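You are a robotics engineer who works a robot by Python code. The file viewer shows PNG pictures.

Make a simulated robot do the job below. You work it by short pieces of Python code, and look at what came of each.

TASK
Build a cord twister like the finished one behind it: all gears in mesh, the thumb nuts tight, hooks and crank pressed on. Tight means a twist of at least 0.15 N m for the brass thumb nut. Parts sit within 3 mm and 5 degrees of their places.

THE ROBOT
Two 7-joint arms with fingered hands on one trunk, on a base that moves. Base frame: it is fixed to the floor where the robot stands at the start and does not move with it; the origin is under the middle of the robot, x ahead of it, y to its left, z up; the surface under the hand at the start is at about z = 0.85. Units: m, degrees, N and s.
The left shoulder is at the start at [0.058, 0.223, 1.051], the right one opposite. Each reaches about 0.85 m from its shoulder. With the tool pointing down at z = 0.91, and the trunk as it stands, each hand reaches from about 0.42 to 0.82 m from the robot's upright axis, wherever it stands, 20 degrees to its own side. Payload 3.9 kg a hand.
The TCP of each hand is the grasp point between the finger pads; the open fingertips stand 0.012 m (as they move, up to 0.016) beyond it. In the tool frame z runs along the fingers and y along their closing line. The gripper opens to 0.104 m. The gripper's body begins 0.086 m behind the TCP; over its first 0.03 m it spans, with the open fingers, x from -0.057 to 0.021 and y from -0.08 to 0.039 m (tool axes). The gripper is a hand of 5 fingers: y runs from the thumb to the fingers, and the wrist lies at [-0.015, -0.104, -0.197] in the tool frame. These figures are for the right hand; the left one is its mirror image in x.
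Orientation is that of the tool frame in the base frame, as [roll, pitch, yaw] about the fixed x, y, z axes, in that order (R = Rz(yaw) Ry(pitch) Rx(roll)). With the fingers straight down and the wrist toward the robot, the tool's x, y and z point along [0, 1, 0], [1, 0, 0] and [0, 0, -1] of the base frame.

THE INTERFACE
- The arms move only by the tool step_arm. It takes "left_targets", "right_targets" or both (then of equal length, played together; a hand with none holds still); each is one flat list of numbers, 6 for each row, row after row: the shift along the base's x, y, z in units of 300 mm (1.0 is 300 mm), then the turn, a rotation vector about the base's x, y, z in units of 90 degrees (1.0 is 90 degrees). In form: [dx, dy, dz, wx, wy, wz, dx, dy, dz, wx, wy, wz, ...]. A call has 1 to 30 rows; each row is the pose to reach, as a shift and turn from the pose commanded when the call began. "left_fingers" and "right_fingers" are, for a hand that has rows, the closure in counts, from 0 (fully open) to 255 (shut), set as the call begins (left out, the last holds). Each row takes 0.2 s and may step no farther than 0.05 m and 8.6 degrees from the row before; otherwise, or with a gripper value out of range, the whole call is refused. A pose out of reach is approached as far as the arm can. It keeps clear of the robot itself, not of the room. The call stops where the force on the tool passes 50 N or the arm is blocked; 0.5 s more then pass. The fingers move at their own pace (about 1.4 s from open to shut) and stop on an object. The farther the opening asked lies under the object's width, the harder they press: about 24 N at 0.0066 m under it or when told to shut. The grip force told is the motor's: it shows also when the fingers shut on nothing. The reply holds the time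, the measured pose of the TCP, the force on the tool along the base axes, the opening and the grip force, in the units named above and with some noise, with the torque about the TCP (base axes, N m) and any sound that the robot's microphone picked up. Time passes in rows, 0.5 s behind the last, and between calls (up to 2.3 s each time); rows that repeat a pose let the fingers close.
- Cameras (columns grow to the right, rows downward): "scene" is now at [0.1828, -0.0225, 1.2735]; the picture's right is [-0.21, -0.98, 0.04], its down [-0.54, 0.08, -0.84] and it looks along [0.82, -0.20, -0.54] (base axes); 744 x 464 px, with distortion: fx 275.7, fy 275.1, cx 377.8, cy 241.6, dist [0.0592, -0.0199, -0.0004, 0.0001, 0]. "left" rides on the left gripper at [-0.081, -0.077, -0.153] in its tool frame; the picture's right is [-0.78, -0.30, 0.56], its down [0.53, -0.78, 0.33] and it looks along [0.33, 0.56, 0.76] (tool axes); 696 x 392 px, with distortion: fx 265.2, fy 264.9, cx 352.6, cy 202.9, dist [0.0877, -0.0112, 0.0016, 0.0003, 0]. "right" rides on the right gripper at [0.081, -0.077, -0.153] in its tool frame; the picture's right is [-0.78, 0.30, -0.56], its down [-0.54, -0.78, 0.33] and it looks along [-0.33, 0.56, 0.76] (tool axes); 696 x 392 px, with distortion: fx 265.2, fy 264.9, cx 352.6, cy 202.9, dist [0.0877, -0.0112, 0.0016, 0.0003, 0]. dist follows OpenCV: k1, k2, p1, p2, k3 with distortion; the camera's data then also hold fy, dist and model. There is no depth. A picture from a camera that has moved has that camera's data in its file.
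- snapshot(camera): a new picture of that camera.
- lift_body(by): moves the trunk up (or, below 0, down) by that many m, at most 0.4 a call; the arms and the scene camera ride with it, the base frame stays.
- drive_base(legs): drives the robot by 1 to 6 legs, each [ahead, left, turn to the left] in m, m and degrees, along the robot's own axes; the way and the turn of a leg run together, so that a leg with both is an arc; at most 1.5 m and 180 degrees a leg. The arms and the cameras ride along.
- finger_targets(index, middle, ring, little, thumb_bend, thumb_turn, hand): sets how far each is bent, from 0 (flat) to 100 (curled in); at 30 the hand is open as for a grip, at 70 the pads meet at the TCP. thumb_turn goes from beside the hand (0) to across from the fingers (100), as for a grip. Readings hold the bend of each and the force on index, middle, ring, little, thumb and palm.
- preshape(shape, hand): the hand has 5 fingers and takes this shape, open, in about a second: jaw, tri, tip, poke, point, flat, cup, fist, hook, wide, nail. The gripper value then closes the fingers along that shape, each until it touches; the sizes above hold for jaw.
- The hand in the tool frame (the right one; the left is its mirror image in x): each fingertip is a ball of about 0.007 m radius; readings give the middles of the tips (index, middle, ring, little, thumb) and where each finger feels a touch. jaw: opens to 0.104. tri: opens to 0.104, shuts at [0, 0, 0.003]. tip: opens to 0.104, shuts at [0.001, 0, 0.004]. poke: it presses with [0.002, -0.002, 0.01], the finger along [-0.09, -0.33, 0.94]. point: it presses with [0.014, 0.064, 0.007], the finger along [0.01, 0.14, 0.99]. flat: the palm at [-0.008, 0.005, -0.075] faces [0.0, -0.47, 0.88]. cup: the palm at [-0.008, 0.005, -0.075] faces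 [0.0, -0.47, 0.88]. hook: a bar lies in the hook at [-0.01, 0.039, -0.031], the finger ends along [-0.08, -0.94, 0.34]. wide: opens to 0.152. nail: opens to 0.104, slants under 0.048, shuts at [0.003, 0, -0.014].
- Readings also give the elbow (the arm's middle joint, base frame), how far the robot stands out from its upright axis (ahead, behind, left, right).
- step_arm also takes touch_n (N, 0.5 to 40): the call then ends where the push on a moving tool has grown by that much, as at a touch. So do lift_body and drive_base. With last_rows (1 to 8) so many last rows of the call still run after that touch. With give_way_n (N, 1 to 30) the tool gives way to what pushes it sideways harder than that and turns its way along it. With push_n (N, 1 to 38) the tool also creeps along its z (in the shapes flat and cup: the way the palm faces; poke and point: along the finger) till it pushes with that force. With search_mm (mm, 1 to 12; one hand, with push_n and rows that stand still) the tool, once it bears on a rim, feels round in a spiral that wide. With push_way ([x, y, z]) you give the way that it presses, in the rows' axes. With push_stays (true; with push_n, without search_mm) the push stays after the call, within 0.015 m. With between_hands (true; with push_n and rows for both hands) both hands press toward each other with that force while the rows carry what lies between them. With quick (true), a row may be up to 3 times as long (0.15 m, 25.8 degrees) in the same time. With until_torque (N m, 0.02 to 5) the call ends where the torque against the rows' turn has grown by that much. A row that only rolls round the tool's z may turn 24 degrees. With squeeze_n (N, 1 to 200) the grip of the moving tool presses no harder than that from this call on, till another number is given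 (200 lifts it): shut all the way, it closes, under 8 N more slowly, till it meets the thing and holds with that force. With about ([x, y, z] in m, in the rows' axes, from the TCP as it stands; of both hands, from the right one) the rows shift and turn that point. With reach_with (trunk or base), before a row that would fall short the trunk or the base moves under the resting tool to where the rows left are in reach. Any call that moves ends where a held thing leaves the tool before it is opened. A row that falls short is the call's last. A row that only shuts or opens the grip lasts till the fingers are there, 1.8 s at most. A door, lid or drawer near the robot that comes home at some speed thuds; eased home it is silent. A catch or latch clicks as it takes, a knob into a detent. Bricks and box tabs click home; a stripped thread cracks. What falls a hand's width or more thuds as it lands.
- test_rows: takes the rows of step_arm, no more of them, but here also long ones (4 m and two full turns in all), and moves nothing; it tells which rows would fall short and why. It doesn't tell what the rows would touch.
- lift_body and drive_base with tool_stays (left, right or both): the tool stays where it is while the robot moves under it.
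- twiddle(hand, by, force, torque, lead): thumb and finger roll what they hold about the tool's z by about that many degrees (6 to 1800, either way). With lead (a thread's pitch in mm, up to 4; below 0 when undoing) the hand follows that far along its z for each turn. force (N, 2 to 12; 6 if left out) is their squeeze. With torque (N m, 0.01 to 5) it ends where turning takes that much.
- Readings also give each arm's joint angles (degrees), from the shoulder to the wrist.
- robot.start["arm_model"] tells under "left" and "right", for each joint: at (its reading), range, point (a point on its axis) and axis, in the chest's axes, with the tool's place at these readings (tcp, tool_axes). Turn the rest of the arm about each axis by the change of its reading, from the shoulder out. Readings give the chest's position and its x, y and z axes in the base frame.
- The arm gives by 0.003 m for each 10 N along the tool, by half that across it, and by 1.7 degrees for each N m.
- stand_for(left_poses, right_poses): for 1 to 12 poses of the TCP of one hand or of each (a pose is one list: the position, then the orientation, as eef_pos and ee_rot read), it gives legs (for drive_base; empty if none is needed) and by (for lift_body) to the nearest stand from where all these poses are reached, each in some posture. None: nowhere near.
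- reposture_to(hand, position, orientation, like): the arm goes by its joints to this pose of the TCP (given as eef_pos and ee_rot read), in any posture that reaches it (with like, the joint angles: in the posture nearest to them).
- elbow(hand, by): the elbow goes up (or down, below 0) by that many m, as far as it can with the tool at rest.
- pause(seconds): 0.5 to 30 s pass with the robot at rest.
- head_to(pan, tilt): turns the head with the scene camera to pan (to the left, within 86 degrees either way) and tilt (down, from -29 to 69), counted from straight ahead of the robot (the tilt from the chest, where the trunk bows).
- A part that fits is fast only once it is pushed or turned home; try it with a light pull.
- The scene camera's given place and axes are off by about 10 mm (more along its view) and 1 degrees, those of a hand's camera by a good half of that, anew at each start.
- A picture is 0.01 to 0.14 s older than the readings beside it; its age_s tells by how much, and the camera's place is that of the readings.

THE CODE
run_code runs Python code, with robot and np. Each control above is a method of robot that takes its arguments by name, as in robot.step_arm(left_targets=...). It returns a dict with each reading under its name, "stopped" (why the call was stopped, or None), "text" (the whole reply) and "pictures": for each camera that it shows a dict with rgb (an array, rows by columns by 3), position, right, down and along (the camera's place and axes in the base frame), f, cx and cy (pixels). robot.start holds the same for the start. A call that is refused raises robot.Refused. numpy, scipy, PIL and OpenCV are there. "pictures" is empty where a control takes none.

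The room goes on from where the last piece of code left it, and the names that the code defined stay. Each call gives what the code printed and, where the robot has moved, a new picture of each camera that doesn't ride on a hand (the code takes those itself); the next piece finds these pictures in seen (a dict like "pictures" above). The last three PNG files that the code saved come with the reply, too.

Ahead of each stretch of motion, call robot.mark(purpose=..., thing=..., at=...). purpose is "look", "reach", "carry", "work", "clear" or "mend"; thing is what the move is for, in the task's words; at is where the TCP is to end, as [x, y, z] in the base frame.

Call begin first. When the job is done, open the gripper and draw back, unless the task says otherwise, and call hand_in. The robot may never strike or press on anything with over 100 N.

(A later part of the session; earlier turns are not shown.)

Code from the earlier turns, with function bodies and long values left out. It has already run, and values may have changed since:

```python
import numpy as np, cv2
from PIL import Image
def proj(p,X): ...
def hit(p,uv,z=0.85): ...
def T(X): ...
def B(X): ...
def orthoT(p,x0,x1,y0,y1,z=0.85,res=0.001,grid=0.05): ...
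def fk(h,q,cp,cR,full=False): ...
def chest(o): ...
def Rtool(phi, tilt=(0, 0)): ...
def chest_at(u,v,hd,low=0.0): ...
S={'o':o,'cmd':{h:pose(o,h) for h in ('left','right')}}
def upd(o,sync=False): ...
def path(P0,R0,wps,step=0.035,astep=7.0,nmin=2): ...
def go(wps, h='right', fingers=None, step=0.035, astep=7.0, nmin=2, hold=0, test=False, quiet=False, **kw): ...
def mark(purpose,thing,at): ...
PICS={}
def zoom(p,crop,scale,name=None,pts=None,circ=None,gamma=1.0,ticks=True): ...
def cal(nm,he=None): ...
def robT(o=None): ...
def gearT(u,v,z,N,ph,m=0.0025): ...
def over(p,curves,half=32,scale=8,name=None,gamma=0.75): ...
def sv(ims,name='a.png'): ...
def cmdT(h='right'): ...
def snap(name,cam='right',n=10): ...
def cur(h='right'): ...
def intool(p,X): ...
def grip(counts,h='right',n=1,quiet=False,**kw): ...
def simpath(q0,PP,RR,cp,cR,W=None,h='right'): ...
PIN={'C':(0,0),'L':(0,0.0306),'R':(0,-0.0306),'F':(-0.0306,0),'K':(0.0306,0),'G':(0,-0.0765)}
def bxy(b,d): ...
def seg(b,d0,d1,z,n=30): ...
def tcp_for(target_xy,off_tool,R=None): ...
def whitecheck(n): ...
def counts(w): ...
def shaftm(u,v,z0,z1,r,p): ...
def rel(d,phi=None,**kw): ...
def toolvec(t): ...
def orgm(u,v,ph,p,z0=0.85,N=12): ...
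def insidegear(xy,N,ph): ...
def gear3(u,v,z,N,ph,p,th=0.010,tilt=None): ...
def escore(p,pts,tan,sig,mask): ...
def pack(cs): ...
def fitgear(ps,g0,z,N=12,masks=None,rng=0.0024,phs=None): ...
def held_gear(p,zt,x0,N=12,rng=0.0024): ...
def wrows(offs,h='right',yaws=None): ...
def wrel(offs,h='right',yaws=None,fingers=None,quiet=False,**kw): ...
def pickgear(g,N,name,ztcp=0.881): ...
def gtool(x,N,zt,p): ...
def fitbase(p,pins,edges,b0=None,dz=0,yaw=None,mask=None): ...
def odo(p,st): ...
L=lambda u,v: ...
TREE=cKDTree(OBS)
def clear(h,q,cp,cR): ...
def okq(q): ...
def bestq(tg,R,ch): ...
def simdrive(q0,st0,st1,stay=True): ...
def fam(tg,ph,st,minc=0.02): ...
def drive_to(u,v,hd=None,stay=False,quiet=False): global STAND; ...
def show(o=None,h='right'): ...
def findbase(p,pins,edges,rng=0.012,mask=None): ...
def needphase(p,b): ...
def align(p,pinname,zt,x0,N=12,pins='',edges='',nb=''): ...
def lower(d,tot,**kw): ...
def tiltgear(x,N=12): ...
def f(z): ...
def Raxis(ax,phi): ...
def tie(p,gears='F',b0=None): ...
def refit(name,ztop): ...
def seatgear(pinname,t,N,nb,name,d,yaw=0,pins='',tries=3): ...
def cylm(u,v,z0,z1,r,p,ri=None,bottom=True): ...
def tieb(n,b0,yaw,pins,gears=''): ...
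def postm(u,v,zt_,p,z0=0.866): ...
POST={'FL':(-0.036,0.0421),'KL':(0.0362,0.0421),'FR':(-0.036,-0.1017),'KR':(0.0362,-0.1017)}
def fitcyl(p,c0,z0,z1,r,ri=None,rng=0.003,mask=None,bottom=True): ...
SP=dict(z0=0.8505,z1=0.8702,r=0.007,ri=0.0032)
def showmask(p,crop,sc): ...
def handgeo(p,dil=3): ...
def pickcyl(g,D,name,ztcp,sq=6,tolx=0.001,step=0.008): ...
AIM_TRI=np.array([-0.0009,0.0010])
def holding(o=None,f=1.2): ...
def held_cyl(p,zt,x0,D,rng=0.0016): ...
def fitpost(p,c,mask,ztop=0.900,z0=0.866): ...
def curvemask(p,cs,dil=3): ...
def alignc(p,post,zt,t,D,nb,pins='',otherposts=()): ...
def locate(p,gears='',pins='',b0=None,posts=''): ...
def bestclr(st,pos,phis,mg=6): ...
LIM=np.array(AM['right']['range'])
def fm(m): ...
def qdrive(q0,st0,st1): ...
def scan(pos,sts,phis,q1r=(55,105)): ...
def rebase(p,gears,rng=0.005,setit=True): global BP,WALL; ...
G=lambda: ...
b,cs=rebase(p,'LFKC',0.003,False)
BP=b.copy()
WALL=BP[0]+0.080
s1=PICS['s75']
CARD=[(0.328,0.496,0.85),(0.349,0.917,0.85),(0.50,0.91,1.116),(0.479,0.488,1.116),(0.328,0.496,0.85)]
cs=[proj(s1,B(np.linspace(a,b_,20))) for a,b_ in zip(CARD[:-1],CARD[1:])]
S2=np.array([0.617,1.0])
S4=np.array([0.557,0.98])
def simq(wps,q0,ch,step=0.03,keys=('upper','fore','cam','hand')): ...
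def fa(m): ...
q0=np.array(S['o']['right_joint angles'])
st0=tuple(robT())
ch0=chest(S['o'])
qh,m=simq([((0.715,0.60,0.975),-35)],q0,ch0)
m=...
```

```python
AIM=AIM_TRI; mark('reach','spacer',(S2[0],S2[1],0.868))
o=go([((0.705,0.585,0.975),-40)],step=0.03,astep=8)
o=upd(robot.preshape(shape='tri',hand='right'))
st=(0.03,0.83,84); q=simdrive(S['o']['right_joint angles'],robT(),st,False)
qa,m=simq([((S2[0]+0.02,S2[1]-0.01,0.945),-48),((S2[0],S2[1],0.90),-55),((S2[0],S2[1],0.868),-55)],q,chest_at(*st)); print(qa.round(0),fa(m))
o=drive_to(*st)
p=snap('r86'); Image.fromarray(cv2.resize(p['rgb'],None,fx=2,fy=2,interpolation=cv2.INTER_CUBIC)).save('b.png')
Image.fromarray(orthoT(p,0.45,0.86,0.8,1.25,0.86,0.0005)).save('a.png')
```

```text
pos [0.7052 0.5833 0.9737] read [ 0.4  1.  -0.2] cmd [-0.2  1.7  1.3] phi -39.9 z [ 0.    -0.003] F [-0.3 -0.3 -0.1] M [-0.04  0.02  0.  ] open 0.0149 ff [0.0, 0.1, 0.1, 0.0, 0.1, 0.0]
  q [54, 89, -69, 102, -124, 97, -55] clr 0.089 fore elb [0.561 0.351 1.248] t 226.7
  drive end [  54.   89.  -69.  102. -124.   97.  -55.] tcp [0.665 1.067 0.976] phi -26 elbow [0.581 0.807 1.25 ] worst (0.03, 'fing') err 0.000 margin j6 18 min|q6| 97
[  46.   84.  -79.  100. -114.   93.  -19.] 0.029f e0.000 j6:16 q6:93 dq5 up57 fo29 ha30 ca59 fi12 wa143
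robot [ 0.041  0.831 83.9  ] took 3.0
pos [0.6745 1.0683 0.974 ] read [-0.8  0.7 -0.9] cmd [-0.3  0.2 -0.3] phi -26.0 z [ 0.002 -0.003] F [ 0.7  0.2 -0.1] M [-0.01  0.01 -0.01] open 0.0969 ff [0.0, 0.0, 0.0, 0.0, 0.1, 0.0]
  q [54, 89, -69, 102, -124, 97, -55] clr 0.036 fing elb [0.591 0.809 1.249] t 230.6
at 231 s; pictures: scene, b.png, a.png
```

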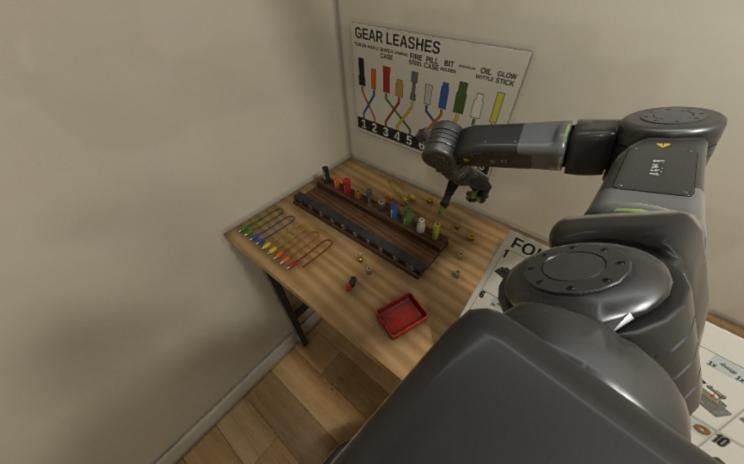

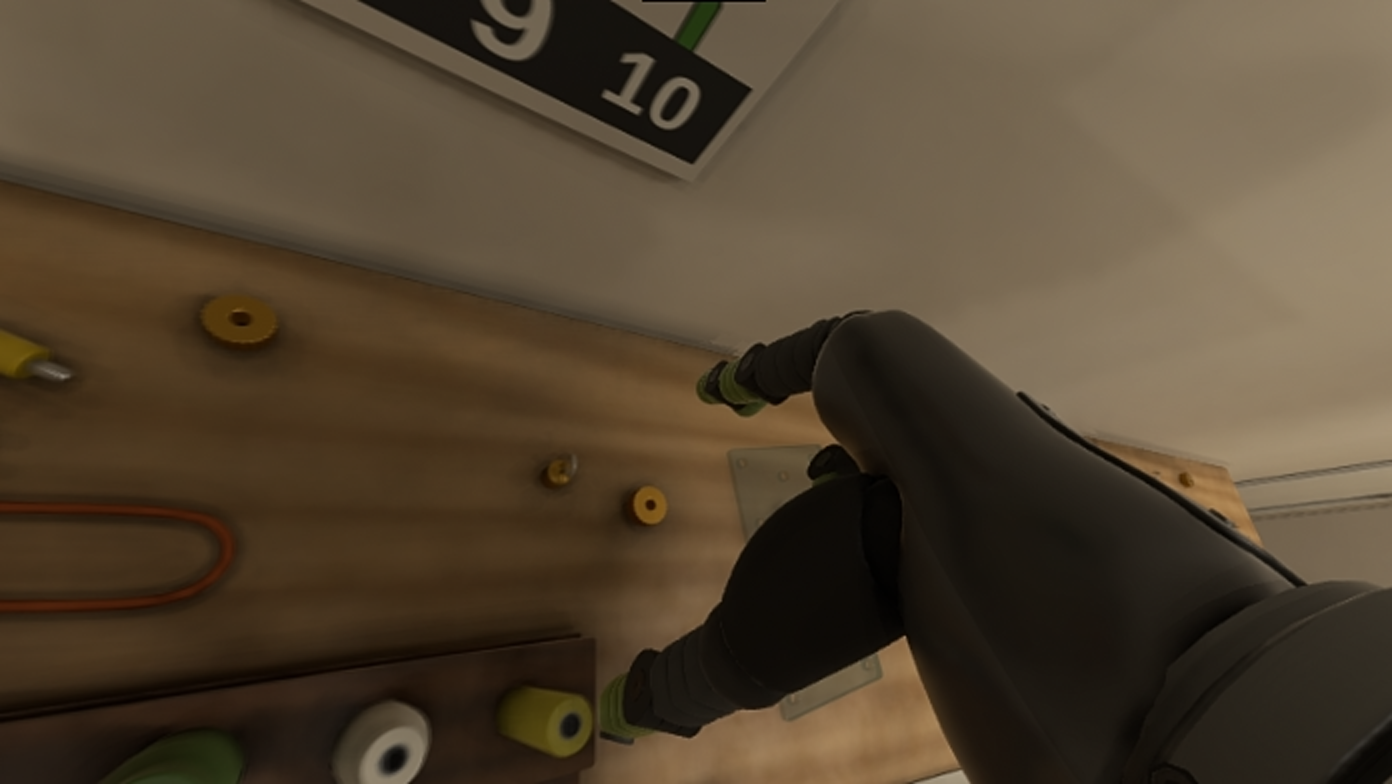

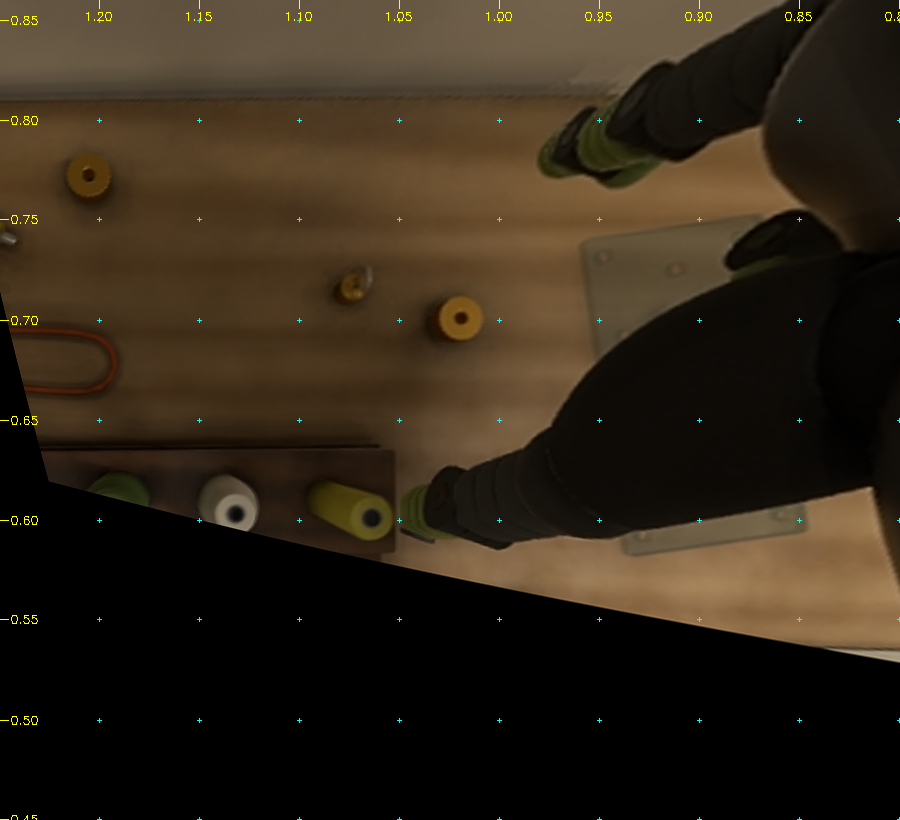

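```python
g=S2+[-0.003,0.010]; phi=-55
o=go([((0.655,1.025,0.968),-38),((g[0]+0.012,g[1]-0.004,0.935),-50),((g[0]+0.001,g[1],0.905),phi),((g[0]+0.001,g[1],0.893),phi)],fingers=counts(0.024),step=0.016,astep=5,touch_n=4)
p=snap('r87'); g,s=fitcyl(p,g,**SP,rng=0.008); print(g,s,intool(p,(*g,0.864)))
sv([over(p,cylm(*g,SP['z0'],SP['z1'],SP['r'],p,SP['ri']),60,6)]); Image.fromarray(cv2.resize(p['rgb'],None,fx=2,fy=2,interpolation=cv2.INTER_CUBIC)).save('b.png')
```

```text
pos [0.6146 1.009  0.8923] read [ 0.1  1.3 -1.2] cmd [0.4 1.  0.7] phi -54.9 z [-0.002 -0.002] F [ 0.  -0.4 -0.3] M [ 0.03 -0.02 -0.01] open 0.0246 ff [0.1, 0.0, 0.0, 0.1, 0.0, 0.1]
  q [46, 85, -74, 103, -113, 98, -19] clr 0.017 fing elb [0.589 0.82  1.229] t 239.5
[0.61334162 1.0093775 ] 0.4856723044621723 [-0.00067628 -0.00104738  0.02834411]
at 240 s; pictures: scene, a.png, b.png
```

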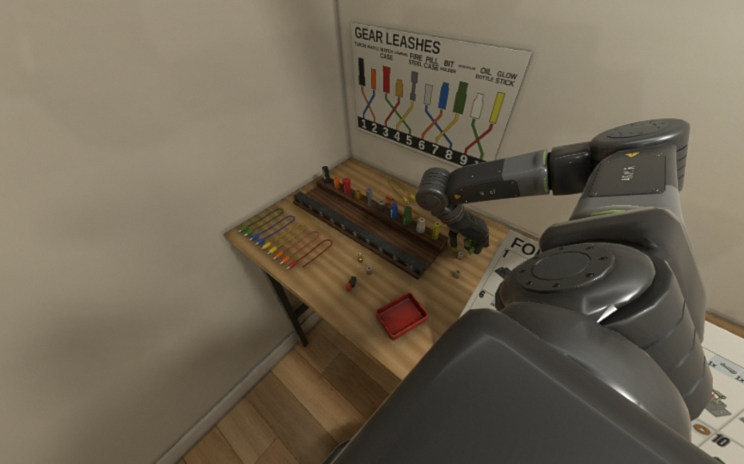

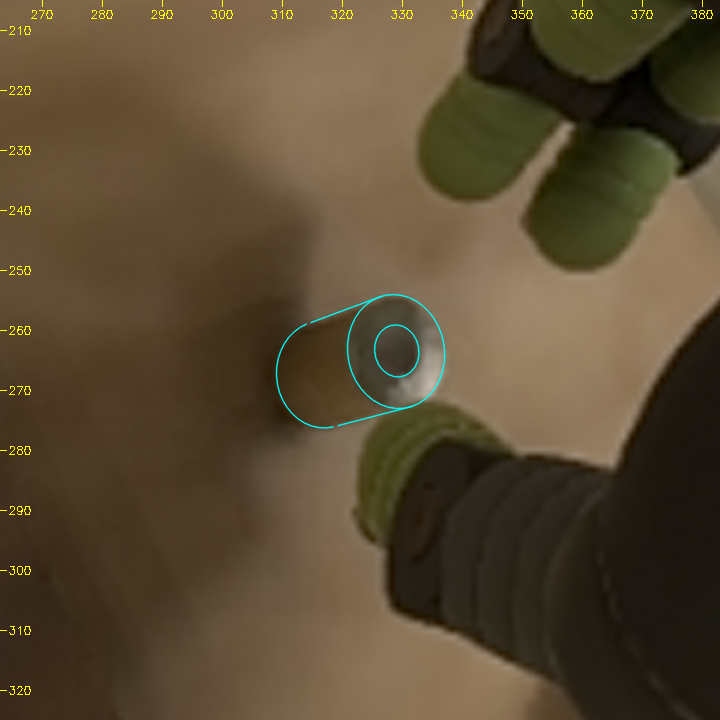

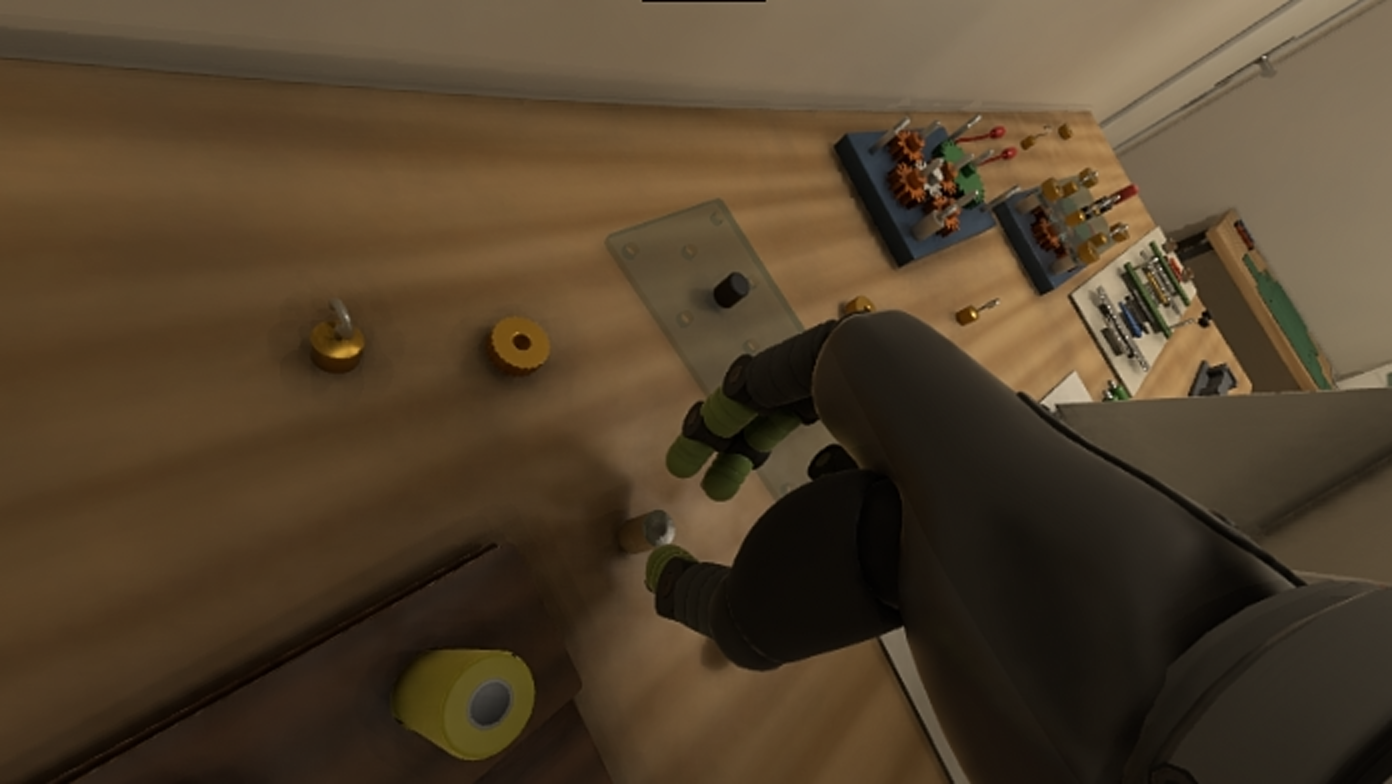

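```python
g,ok,p,zt=pickcyl(g,SP,('r87','r88','r89'),0.868); print(ok,zt)
```

```text
pos [0.615  1.0098 0.8698] read [-0.3  1.1 -0.5] cmd [-1.   2.  -1.2] phi -54.8 z [-0.002 -0.003] F [0.5 0.  0.7] M [0.01 0.02 0.03] open 0.0246 ff [0.0, 0.0, 0.0, 0.0, 0.0, 0.1]
  q [44, 83, -75, 101, -114, 96, -18] clr 0.003 fing elb [0.588 0.828 1.218] t 241.0
[0.61307817 1.00903425] 0.59 [-0.00200344 -0.00050792  0.00582199]
[0.61257343 1.0094831 ] 0.65 [-0.0008452   0.00051304  0.00588341]
pos [0.6131 1.011  0.8702] read [ 0.8  0.7 -1.3] cmd [-0.7  1.3 -1.5] phi -54.8 z [-0.003 -0.001] F [ 0.1 -0.6  0.6] M [0.   0.01 0.04] open 0.0061 ff [2.6, 2.2, 0.0, 0.0, 4.3, 0.0]
  q [44, 83, -75, 101, -114, 96, -18] clr 0.002 fing elb [0.588 0.829 1.218] t 242.9
[0.0087, 0.0086, 0.0038] [0.0002, -0.0109, 0.0017] [[0.0053, 0.0049, 0.0044], [-0.0048, 0.0064, 0.0038], None, None, [0.0, -0.0048, 0.0026]]
top below tcp -0.0005 [-0.00147263  0.00096049  0.00000861] 0.37
True -0.0004537702814289002
at 243 s; pictures: scene, a.png
```

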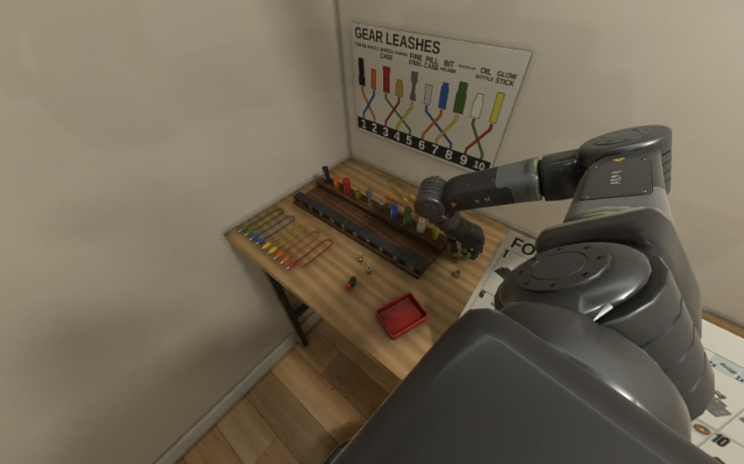

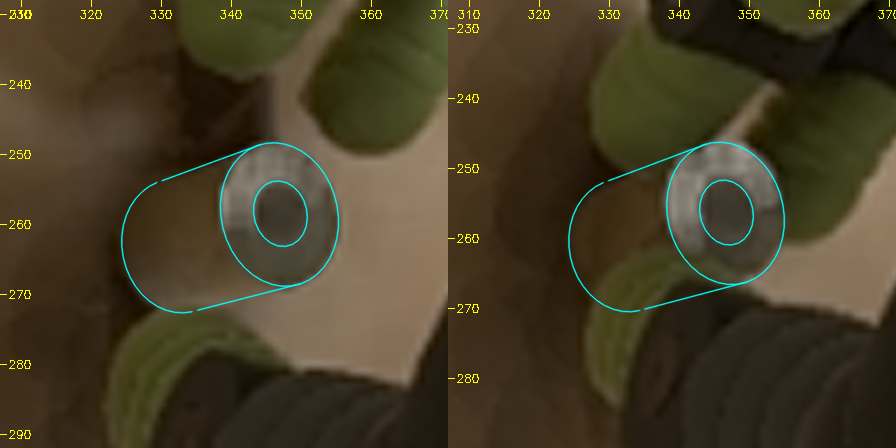

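```python
t=np.array([-0.0015,0.001,zt]); KL=bxy(BP,POST['KL']); c=cmdT()
wps=[(c+[0.001,-0.002,0.03],-53),((0.645,0.995,0.94),-30),((0.69,1.01,0.965),10)]
q,m=simq(wps,S['o']['right_joint angles'],chest(S['o'])); print(fa(m)); st=(0.03,0.6,70)
q=simdrive(q,robT(),st,False); qa,m=simq([((KL[0],KL[1],0.93),2),((KL[0],KL[1],0.891),2)],q,chest_at(*st)); print(qa.round(0),fa(m))
mark('carry','spacer',(KL[0],KL[1],0.8915))
o=go(wps,step=0.02,astep=7.5); print(holding())
if holding():
    o=drive_to(*st); print(holding())
    p=snap('r90'); Image.fromarray(cv2.resize(p['rgb'],None,fx=2,fy=2,interpolation=cv2.INTER_CUBIC)).save('b.png')
```

```text
0.030h e0.000 j6:16 q6:58 dq4 up59 fo37 ha30 ca79 fi14 wa154
  drive end [  45.  110.  -76.  114. -133.   59.  -76.] tcp [0.705 0.618 0.966] phi -4 elbow [0.518 0.368 1.327] worst (0.057, 'fore') err 0.000 margin j4 30 min|q6| 59
[  42.   91.  -75.   91. -135.   51.  -85.] 0.081u e0.000 j5:28 q6:51 dq6 up81 fo85 ha93 ca127 fi158 wa98
pos [0.6906 1.0089 0.9649] read [0.4 0.2 0.9] cmd [-0.6  1.1  0.1] phi 10.0 z [0.005 0.001] F [-0.1 -0.1  0.1] M [-0.01  0.01  0.  ] open 0.0056 ff [3.3, 2.6, 0.1, 0.1, 5.0, 0.1]
  q [45, 110, -77, 114, -133, 59, -75] clr 0.064 fore elb [0.57  0.722 1.326] t 246.6
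True
robot [ 0.024  0.598 70.3  ] took 2.5
pos [0.7034 0.6171 0.9656] read [ 1.1  1.  -1.6] cmd [ 0.4  0.3 -0.5] phi -3.9 z [-0.002  0.004] F [-0.5 -0.3 -0.2] M [-0.01  0.01 -0.03] open 0.0059 ff [3.4, 2.4, 0.0, 0.0, 5.1, 0.0]
  q [45, 110, -77, 114, -133, 58, -76] clr 0.073 fore elb [0.517 0.366 1.327] t 249.1
True
at 249 s; pictures: scene, b.png
```

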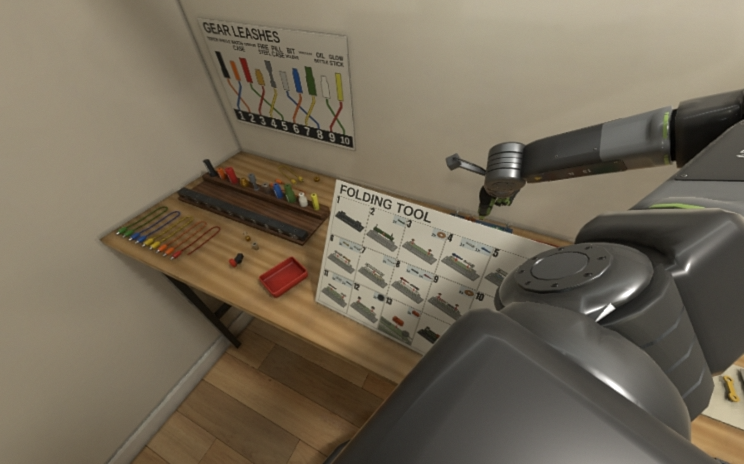

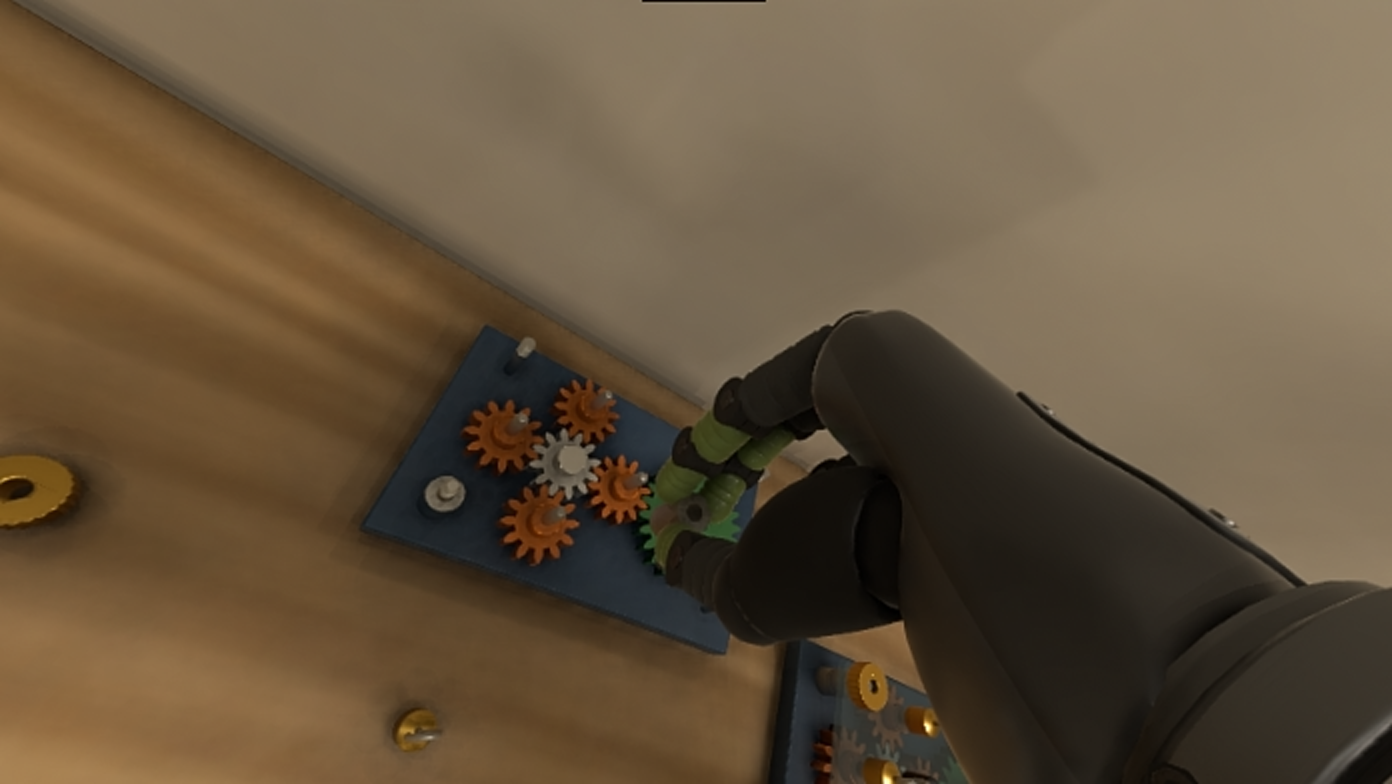

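```python
from scipy.optimize import least_squares
def pattern(p,gears,b0=None,rng=0.003):
    b0=BP if b0 is None else b0; A=[];Q=[]
    for k in gears:
        N=24 if k=='G' else 12; g_,s=fitgear([p],bxy(b0,PIN[k]),0.878,N,rng=rng)
        if s>0.4: A.append(PIN[k]); Q.append(g_[:2])
    A=np.array(A,float); Q=np.array(Q); C=T(p['position'])
    def f(x): # x: u,v,yaw,dz ; gear tops at 0.878+dz
        k=(C[2]-0.878)/(C[2]-0.878-x[3]); return (np.array([C[:2]+(bxy(x,a)-C[:2])*k for a in A])-Q).ravel()*1e3
    r=least_squares(f,np.r_[b0,0],x_scale=[1e-3,1e-3,1,1e-3]); return r.x,np.round(r.fun,2),len(A)
Bold=BP.copy(); p=cal('r90'); b,cs=rebase(p,'LFKCR',0.008)
for nm,gs,b0 in (('r90','LFKCR',BP),('r85','LFKC',Bold),('r84','LFCR',Bold),('r82','LFCR',Bold),('r80','LFCR',Bold),('r79','LFC',Bold),('r74','LFG',[0.7345,0.6376,0.9])):
    x,res,n=pattern(cal(nm),gs,b0); print(nm,x.round(4),n,res)
for nm in ('r71','r72','r89','r90'):
    print(nm,np.array(PICS[nm]['o']['right_fingertips'])[[0,1,4]].tolist())
```

```text
L [4.8 2.7] ph 18.6 s 0.68
F [4.9 2.3] ph 19.6 s 0.70
K [5.  2.8] ph 19.1 s 0.64
C [4.8 2.6] ph 27.5 s 0.79
R [5.  2.6] ph 18.9 s 0.73
BP [0.73058346 0.64086902 0.8867928 ] -> [0.7355 0.6435 1.0832]
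r90 [0.7354 0.6435 1.1477 0.0003] 5 [-0.05 -0.03 -0.06  0.13 -0.08 -0.02  0.09 -0.04  0.1  -0.04]
r85 [ 0.7308  0.6406  0.81   -0.0008] 4 [-0.   -0.04 -0.12  0.03 -0.08  0.03  0.2  -0.03]
r84 [ 0.7316  0.6399  0.7527 -0.0019] 4 [-0.03 -0.13 -0.1   0.13  0.02  0.02  0.11 -0.03]
r82 [ 0.7318  0.6397  0.7918 -0.0019] 4 [-0.01 -0.08 -0.01  0.1  -0.07  0.06  0.09 -0.07]
r80 [ 0.7322  0.6405  0.7436 -0.0016] 4 [ 0.07 -0.12 -0.02  0.06 -0.18  0.15  0.13 -0.09]
r79 [ 0.731   0.6388  1.2786 -0.0011] 2 [ 0.  0. -0.  0.]
r74 [0.734  0.6381 0.7915 0.0014] 2 [ 0.  0. -0. -0.]
r71 [[0.009, 0.009, 0.0038], [-0.0093, 0.0088, 0.0041], [0.0004, -0.0109, 0.0026]]
r72 [[0.009, 0.009, 0.0038], [-0.0087, 0.0086, 0.0029], [0.0004, -0.0109, 0.0026]]
r89 [[0.0087, 0.0086, 0.0038], [-0.0085, 0.0099, 0.004], [0.0002, -0.0109, 0.0017]]
r90 [[0.0088, 0.0088, 0.0038], [-0.0093, 0.008, 0.0026], [-0.0011, -0.0112, 0.0039]]
at 249 s; pictures: none, as the robot has not moved
```

```python
def locate2(p,gears,b0=None,rng=0.003,smin=0.36):
    b0=BP if b0 is None else b0; A=[];Q=[];W=[];cs=[];msg=''
    for k in gears:
        N=24 if k=='G' else 12; g_,s=fitgear([p],bxy(b0,PIN[k]),0.878,N,rng=rng); msg+=' %s%.2f'%(k,s)
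        if s>smin: A.append(PIN[k]); Q.append(g_[:2]); W.append(min(1,s/0.6)**2); cs.append(gearT(g_[0],g_[1],0.878,N,g_[2]))
    if not A: return np.r_[b0,0],cs,msg+' NOFIT'
    A=np.array(A,float); Q=np.array(Q); C=T(p['position']); W=np.repeat(W,2)
    def f(x):
        k=(C[2]-0.878)/(C[2]-0.878-x[3]); return np.r_[(np.array([C[:2]+(bxy(x,a)-C[:2])*k for a in A])-Q).ravel()*W/0.00012,(x[2]-b0[2])/0.4,x[3]/0.0015]
    r=least_squares(f,np.r_[b0,0],x_scale=[1e-3,1e-3,1,1e-3]); return r.x,cs,msg+' res %.2f'%(np.abs(r.fun[:-2]).max()*0.12)
def alignc(p,post,zt,t,D,nb):
    t,s,cv=held_cyl(p,zt,t,D); b,cs,msg=locate2(p,nb); P,R=p['pose']; G=T(P+R@t); c=bxy(b,POST[post] if post in POST else PIN[post]); cs+=postm(*c,0.9+b[3],p,0.866+b[3])
    d=c-G[:2]; print('base',b.round(4),msg,'| held',t.round(4),round(s,2),'bottom z (base frame) %.4f'%(G[2]-(D['z1']-D['z0'])-b[3]),'MOVE',(d*1e3).round(2))
    return d,t,b,cv+cs
t,s,cv=held_cyl(p,zt,t,SP); print(t,s)
KL=bxy(BP,POST['KL']); phi=2; xy=tcp_for(KL,t,Rtool(phi)); print(xy,WALL-xy[0]); zh=0.900+0.0197+zt+0.006
o=go([((xy[0]-0.015,xy[1]-0.015,0.948),phi),((xy[0]-0.001,xy[1]-0.001,0.936),phi),((xy[0]-0.001,xy[1],zh),phi)],step=0.016,astep=4)
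p=snap('r91'); d,t,b,cs=alignc(p,'KL',zt,t,SP,'LFKCR')
zoom(p,(270,210,420,380),6,'a.png',circ=[proj(p,B(c)) for c in cs],gamma=0.7)
```

```text
[-0.00114927  0.00092642 -0.00045211] 0.26325679005018265
[0.76991704 0.6873521 ] 0.045568298332855584
pos [0.7687 0.6887 0.9258] read [0.5 0.5 0.7] cmd [ 0.2 -1.3 -0.6] phi 1.8 z [-0.003 -0.001] F [-1.3 -0.   0.6] M [-0.01  0.04 -0.01] open 0.0051 ff [2.6, 1.4, 0.0, 0.0, 3.5, 0.0]
  q [44, 93, -71, 93, -131, 55, -90] clr 0.09 upper elb [0.553 0.426 1.263] t 251.3
base [ 0.7348  0.6425  1.0661 -0.0009]  L0.70 F0.46 K0.25 C0.81 R0.72 res 0.11 | held [-0.0012  0.0011 -0.0005] 0.27 bottom z (base frame) 0.9074 MOVE [ 0.36 -2.17]
at 251 s; pictures: scene, a.png
```

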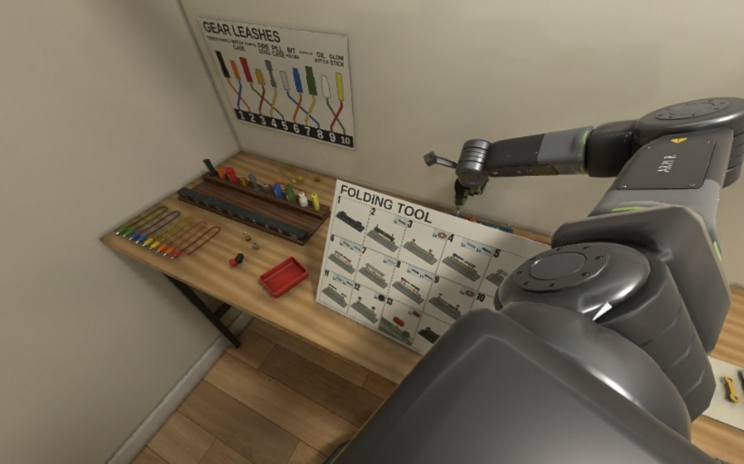

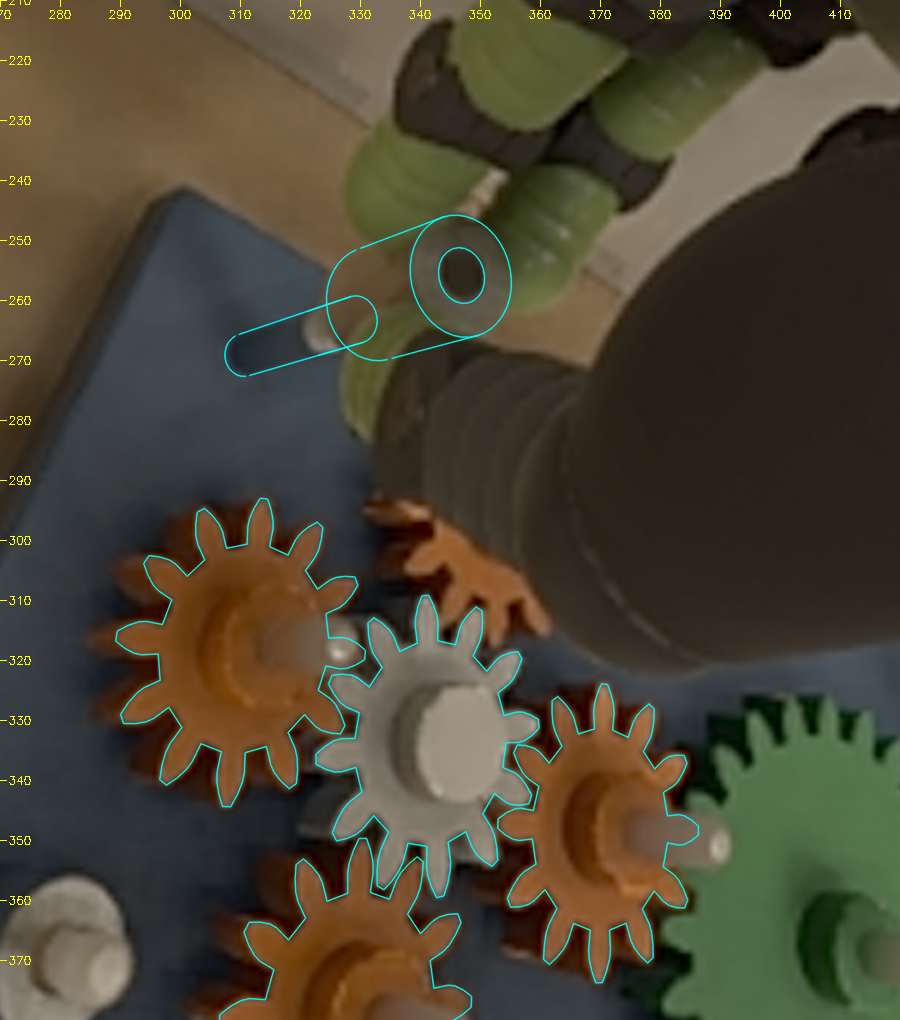

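```python
def seatcyl(post,t,d,b,D,nb,name,ztop=0.900,zfin=None,tol=0.0008,tn=1.8):
    h=D['z1']-D['z0']; G=lambda:cur()[2]-t[2]-h-b[3]
    e=(cmdT()-cur())[:2]; dd=d-0.5*e; dz=ztop+0.0025-G()-(cmdT()-cur())[2]*0.5
    o=wrel([(dd[0]*0.7,dd[1]*0.7,dz*0.6),(dd[0],dd[1],dz)],quiet=True)
    p=snap(name+'a'); d,t,b,cs=alignc(p,post,zt,t,D,nb)
    if np.linalg.norm(d)>0.0035 or not holding(): return d,t,b,cs,p,False
    if np.linalg.norm(d)>0.0014:
        o=wrel([(d[0]*0.85,d[1]*0.85,0)]*2,quiet=True); p=snap(name+'b'); d,t,b,cs=alignc(p,post,zt,t,D,nb)
    o=lower(d*0.75,G()-(ztop-0.006),touch_n=tn); print(o.get('right_touch'))
    p=snap(name+'c'); d,t,b,cs=alignc(p,post,zt,t,D,nb)
    return d,t,b,cs,p,(G()<ztop-0.004 and holding())
BP=b[:3].copy()
d,t,b,cs,p,ok=seatcyl('KL',t,d,b,SP,'LFCR','r92'); print(ok)
sv([zoom(p,(290,215,380,315),7,circ=[proj(p,B(c)) for c in cs],gamma=0.7),zoom(p,(290,215,380,315),7,gamma=0.7)])
```

```text
base [ 0.7347  0.642   1.0066 -0.0011]  L0.71 F0.46 C0.81 R0.71 res 0.12 | held [-0.0013  0.001  -0.0005] 0.29 bottom z (base frame) 0.9022 MOVE [ 0.63 -0.42]
pos [0.7687 0.6851 0.9117] read [-0.4  1.5 -0.9] cmd [0.9 0.5 0.7] phi 1.9 z [-0.002 -0.002] F [-0.6  0.6 -0.2] M [ 0.02  0.01 -0.01] open 0.0056 ff [3.3, 2.5, 0.1, 0.0, 4.9, 0.0]
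  q [43, 93, -72, 92, -132, 53, -88] clr 0.087 upper elb [0.553 0.428 1.26 ] t 254.8
[[0.0058, 0.005, 0.0044], [-0.0063, 0.0047, 0.0033], None, None, [0.0001, -0.0046, 0.0038]]
base [ 0.7351  0.642   1.0735 -0.001 ]  L0.70 F0.45 C0.77 R0.71 res 0.12 | held [-0.0017  0.0016 -0.0005] 0.25 bottom z (base frame) 0.8935 MOVE [0.18 1.31]
True
at 255 s; pictures: scene, a.png
```

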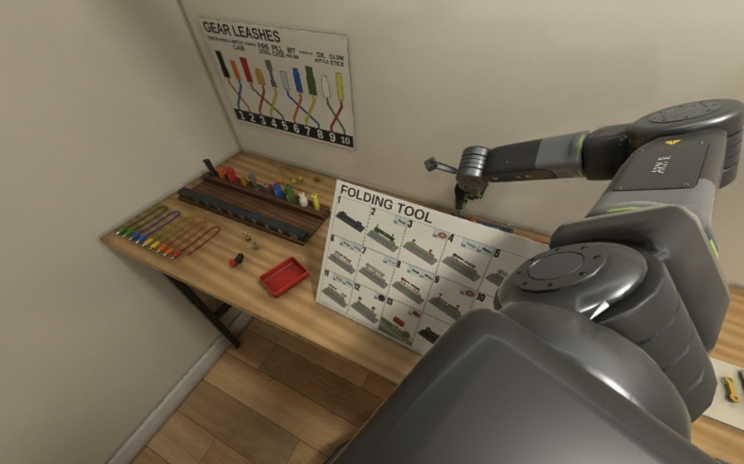

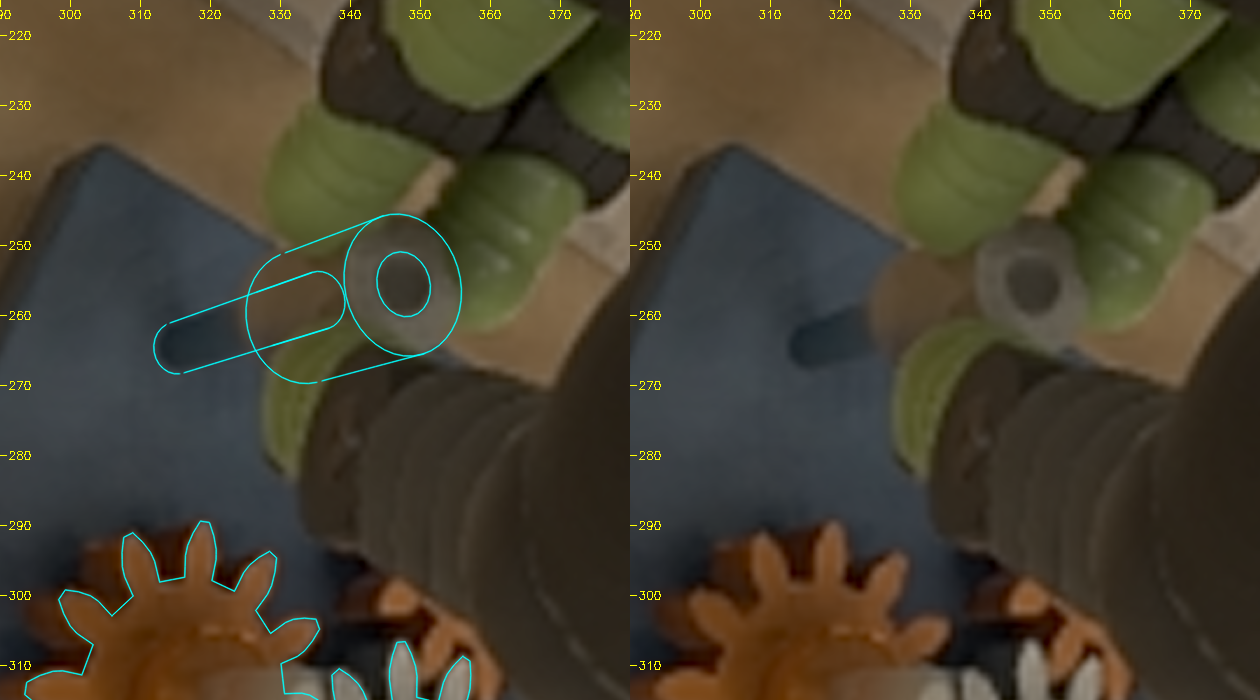

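```python
def finish_spacer(d,b,zend=0.8905,w=0.014):
    dz=cur()[2]-zend-b[3]
    o=wrel([(d[0]*0.6,d[1]*0.6,-dz*a) for a in (0.25,0.5,0.75,0.92,1.0)],touch_n=3); print(o.get('right_touch'))
    if o['stopped'] and cur()[2]>zend+0.006: return False
    c=cur(); mark('clear','spacer',(c[0],c[1],0.93))
    o=grip(counts(w),quiet=True); print(o['right_finger forces'],T(o['right_wrist_force']).round(1)); return True
if finish_spacer(d,b):
    c=cmdT(); o=go([(c+[0,0,0.022],None),(c+[-0.012,-0.004,0.045],None),(c+[-0.04,-0.03,0.07],-10)],step=0.018)
    p=snap('r93'); b,cs,msg=locate2(p,'LFKCR'); print(b,msg); cs=cylm(*bxy(b,POST['KL']),0.866+b[3],0.886+b[3],0.007,p)
    zoom(p,(230,160,420,370),5,'a.png',circ=[proj(p,B(c)) for c in cs],gamma=0.7)
```

```text
pos [0.7696 0.6866 0.8909] read [-0.8  1.6 -0.6] cmd [ 0.2 -0.3 -0.7] phi 1.9 z [-0.003 -0.001] F [-2.4 -0.8  0.5] M [0.02 0.04 0.  ] open 0.0056 ff [2.6, 2.1, 0.0, 0.0, 5.9, 0.0]
  q [41, 90, -73, 89, -134, 51, -86] clr 0.079 upper elb [0.555 0.436 1.25 ] t 256.3
[[0.005, 0.0037, 0.0033], [-0.0054, 0.0049, 0.0035], None, None, [0.0002, -0.0059, 0.0028]]
[0.0, 0.1, 0.1, 0.0, 0.0, 0.1] [ 0.6  0.  -1. ]
pos [0.7295 0.6554 0.9594] read [-0.2  0.8 -0.9] cmd [0.2 1.  0.8] phi -10.0 z [0.003 0.005] F [-0.4 -0.3 -0.2] M [-0.   -0.04  0.05] open 0.0127 ff [0.1, 0.0, 0.1, 0.0, 0.0, 0.1]
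  q [43, 101, -70, 106, -130, 66, -75] clr 0.09 fore elb [0.54  0.4   1.294] t 259.6
[ 0.73480695  0.64260606  1.09386189 -0.00061648]  L0.72 F0.69 K0.71 C0.79 R0.35 res 0.11
at 260 s; pictures: scene, a.png
```

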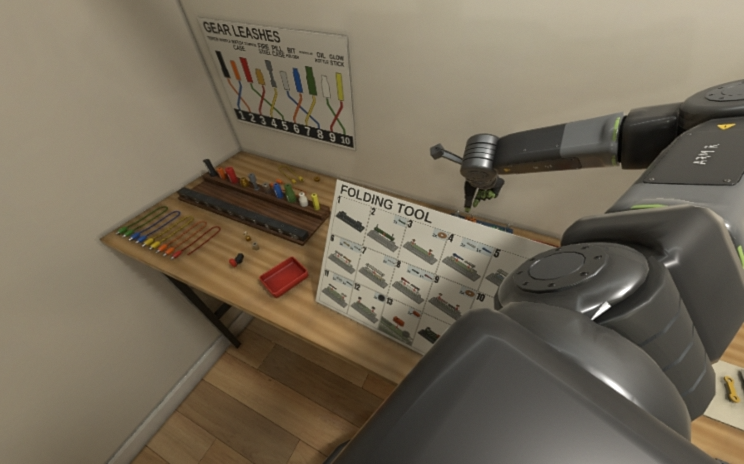

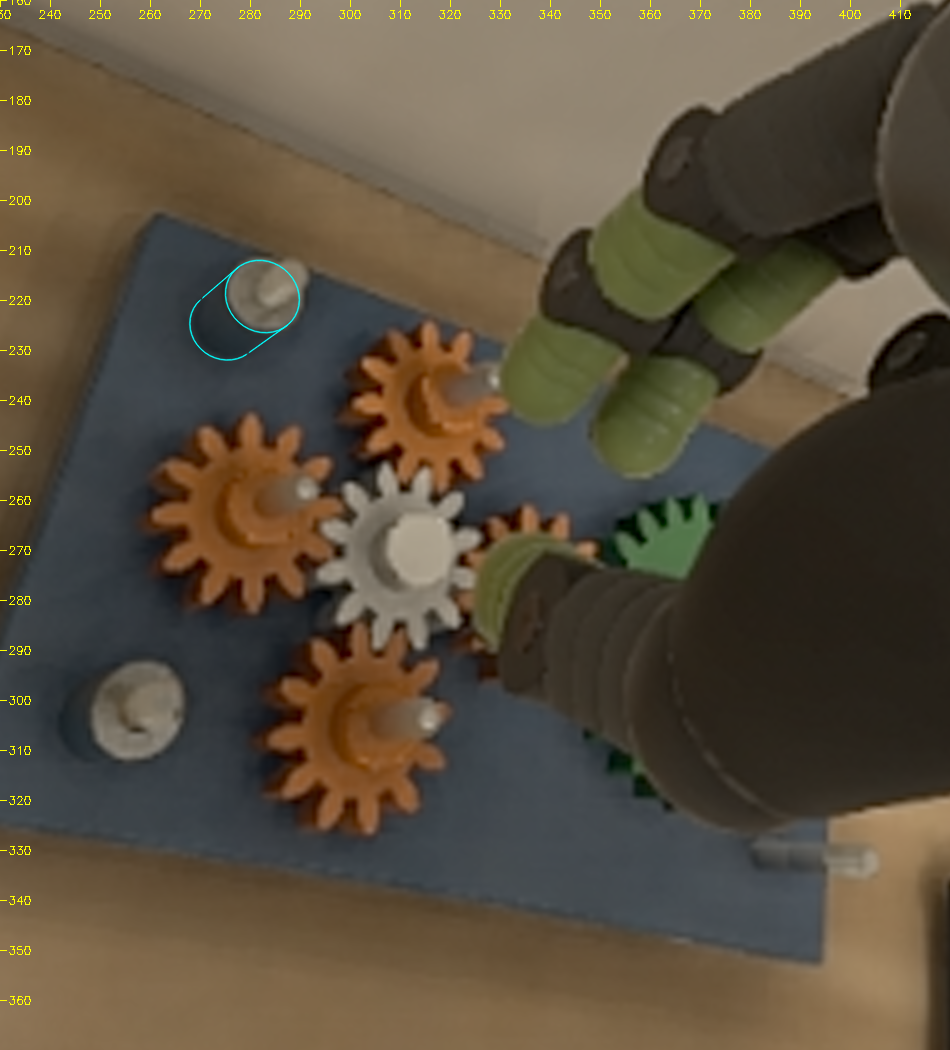

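```python
from scipy.spatial import cKDTree
BP=b[:3].copy(); TREE0=TREE.data.copy()
def setoff(du,dv):
    global TREE; TREE=cKDTree(TREE0+[du,dv,0])
setoff(0.0,0.010)
s2=snap('s93','scene')
S4=np.array([0.555,0.990]); q0=np.array(S['o']['right_joint angles']); st0=tuple(robT()); ch0=chest(S['o'])
qh,m=simq([((0.69,0.60,0.965),-45)],q0,ch0); print(qh.round(0),fa(m))
for st in [(0.03,0.84,85),(0.03,0.88,85),(0.03,0.92,85),(0.03,0.84,92),(0.03,0.95,80)]:
    print(st); q=simdrive(qh,st0,st,False); ch=chest_at(*st)
    for phi in (-70,-85,-100):
        g=S4; qa,m=simq([((g[0]+0.05,g[1]-0.005,0.935),phi+20),((g[0],g[1],0.895),phi),((g[0],g[1],0.868),phi)],q,ch); print('  ',phi,qa.round(0),fa(m))
```

```text
[  44.  101.  -70.  109. -120.   88.  -47.] 0.077f e0.000 j6:27 q6:68 dq3 up118 fo77 ha84 ca123 fi119 wa100
(0.03, 0.84, 85)
  drive end [  44.  101.  -70.  109. -120.   88.  -47.] tcp [0.669 1.01  0.966] phi -30 elbow [0.575 0.776 1.295] worst (0.047, 'fore') err 0.000 margin j6 27 min|q6| 88
   -70 [  41.   85.  -75.  107. -105.   96.    1.] 0.015f e0.000 j6:15 q6:89 dq6 up58 fo15 ha48 ca60 fi27 wa155
   -85 [ 42.  85. -75. 102. -96.  96.   9.] 0.026f e0.000 j6:13 q6:89 dq5 up57 fo26 ha46 ca59 fi26 wa145
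   -100 [ 42.  85. -74.  97. -88.  94.  16.] 0.037f e0.000 j6:12 q6:89 dq5 up57 fo37 ha43 ca62 fi26 wa118
(0.03, 0.88, 85)
  drive end [  44.  101.  -70.  109. -120.   88.  -47.] tcp [0.669 1.05  0.966] phi -30 elbow [0.575 0.816 1.295] worst (0.035, 'fing') err 0.000 margin j6 27 min|q6| 88
   -70 [  41.   91.  -80.  113. -106.   91.    2.] 0.027f e0.000 j6:20 q6:88 dq6 up76 fo27 ha48 ca60 fi27 wa156
   -85 [ 41.  90. -80. 108. -96.  90.   9.] 0.037f e0.000 j6:19 q6:89 dq5 up75 fo37 ha46 ca59 fi26 wa145
   -100 [ 42.  91. -80. 103. -87.  89.  16.] 0.043h e0.000 j6:17 q6:88 dq5 up75 fo47 ha43 ca62 fi26 wa118
(0.03, 0.92, 85)
  drive end [  44.  101.  -70.  109. -120.   88.  -47.] tcp [0.669 1.09  0.966] phi -30 elbow [0.575 0.856 1.295] worst (0.028, 'fing') err 0.000 margin j6 27 min|q6| 88
   -70 [  40.   96.  -86.  118. -107.   85.    3.] 0.039f e0.000 j4:20 q6:84 dq6 up92 fo39 ha48 ca60 fi19 wa155
   -85 [ 42.  96. -85. 112. -97.  85.   9.] 0.046h e0.000 j6:25 q6:84 dq5 up91 fo49 ha46 ca59 fi22 wa145
   -100 [ 42.  96. -85. 107. -88.  83.  15.] 0.043h e0.000 j6:22 q6:83 dq5 up92 fo57 ha43 ca62 fi24 wa118
(0.03, 0.84, 92)
  drive end [  44.  101.  -70.  109. -120.   88.  -47.] tcp [0.644 1.087 0.966] phi -23 elbow [0.579 0.843 1.295] worst (0.01, 'fing') err 0.000 margin j6 27 min|q6| 88
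   -70 [  41.   94.  -84.  111. -102.   87.    3.] 0.035f e0.000 j6:24 q6:86 dq5 up87 fo35 ha48 ca60 fi8 wa175
   -85 [ 42.  94. -83. 106. -92.  86.   9.] 0.045f e0.000 j6:23 q6:86 dq5 up86 fo45 ha46 ca59 fi10 wa145
   -100 [ 43.  94. -84. 101. -83.  85.  16.] 0.043h e0.000 j6:20 q6:84 dq5 up87 fo54 ha43 ca62 fi10 wa118
(0.03, 0.95, 80)
  drive end [  44.  101.  -70.  109. -120.   88.  -47.] tcp [0.682 1.064 0.966] phi -35 elbow [0.567 0.839 1.295] worst (0.041, 'fing') err 0.000 margin j6 27 min|q6| 88
   -70 [  40.   94.  -84.  118. -110.   88.    2.] 0.032f e0.000 j4:19 q6:86 dq6 up86 fo32 ha48 ca60 fi27 wa137
   -85 [  41.   94.  -83.  113. -100.   87.    8.] 0.042f e0.000 j6:23 q6:87 dq5 up84 fo42 ha46 ca59 fi26 wa131
   -100 [ 42.  94. -83. 108. -91.  86.  15.] 0.043h e0.000 j6:20 q6:85 dq5 up85 fo51 ha43 ca62 fi26 wa118
at 260 s; pictures: none, as the robot has not moved
```

```python
mark('reach','spacer',(S4[0],S4[1],0.868))
o=go([((0.69,0.59,0.97),-48)],fingers=counts(0.025),step=0.03,astep=8)
st=(0.025,0.885,85); o=drive_to(*st)
p=snap('r94'); Image.fromarray(cv2.resize(p['rgb'],None,fx=2,fy=2,interpolation=cv2.INTER_CUBIC)).save('b.png')
NUT=dict(z0=0.8505,z1=0.8585,r=0.011,ri=0.0032)
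n3,s=fitcyl(p,(0.702,1.018),**NUT,rng=0.012); print(n3,s)
n3b,s=fitcyl(cal('r87'),(0.701,1.019),**NUT,rng=0.005); print('r87',n3b,s)
sv([over(p,cylm(*n3,NUT['z0'],NUT['z1'],NUT['r'],p,NUT['ri']),30,8),over(cal('r87'),cylm(*n3b,NUT['z0'],NUT['z1'],NUT['r'],cal('r87'),NUT['ri']),30,8)])
```

```text
pos [0.6878 0.5904 0.9701] read [ 0.9  0.5 -1. ] cmd [ 2.2 -0.4 -0.1] phi -48.0 z [-0.004  0.004] F [-0.1  0.3  0.2] M [-0.01  0.02  0.02] open 0.0219 ff [0.0, 0.0, 0.1, 0.0, 0.1, 0.1]
  q [48, 102, -72, 109, -119, 89, -46] clr 0.081 fore elb [0.535 0.392 1.296] t 261.3
robot [ 0.029  0.882 84.7  ] took 2.6
pos [0.6697 1.0378 0.9704] read [ 0.7  1.1 -0.2] cmd [ 0.2  0.4 -0.1] phi -33.1 z [ 0.    -0.003] F [-0.1 -0.2  0.5] M [0.   0.   0.02] open 0.0219 ff [0.0, 0.0, 0.0, 0.0, 0.0, 0.0]
  q [47, 102, -72, 110, -119, 90, -46] clr 0.045 fing elb [0.573 0.808 1.296] t 263.9
[0.70240931 1.01794806] 0.6573025398137536
r87 [0.70074059 1.018799  ] 0.624389486257496
at 264 s; pictures: scene, b.png, a.png
```

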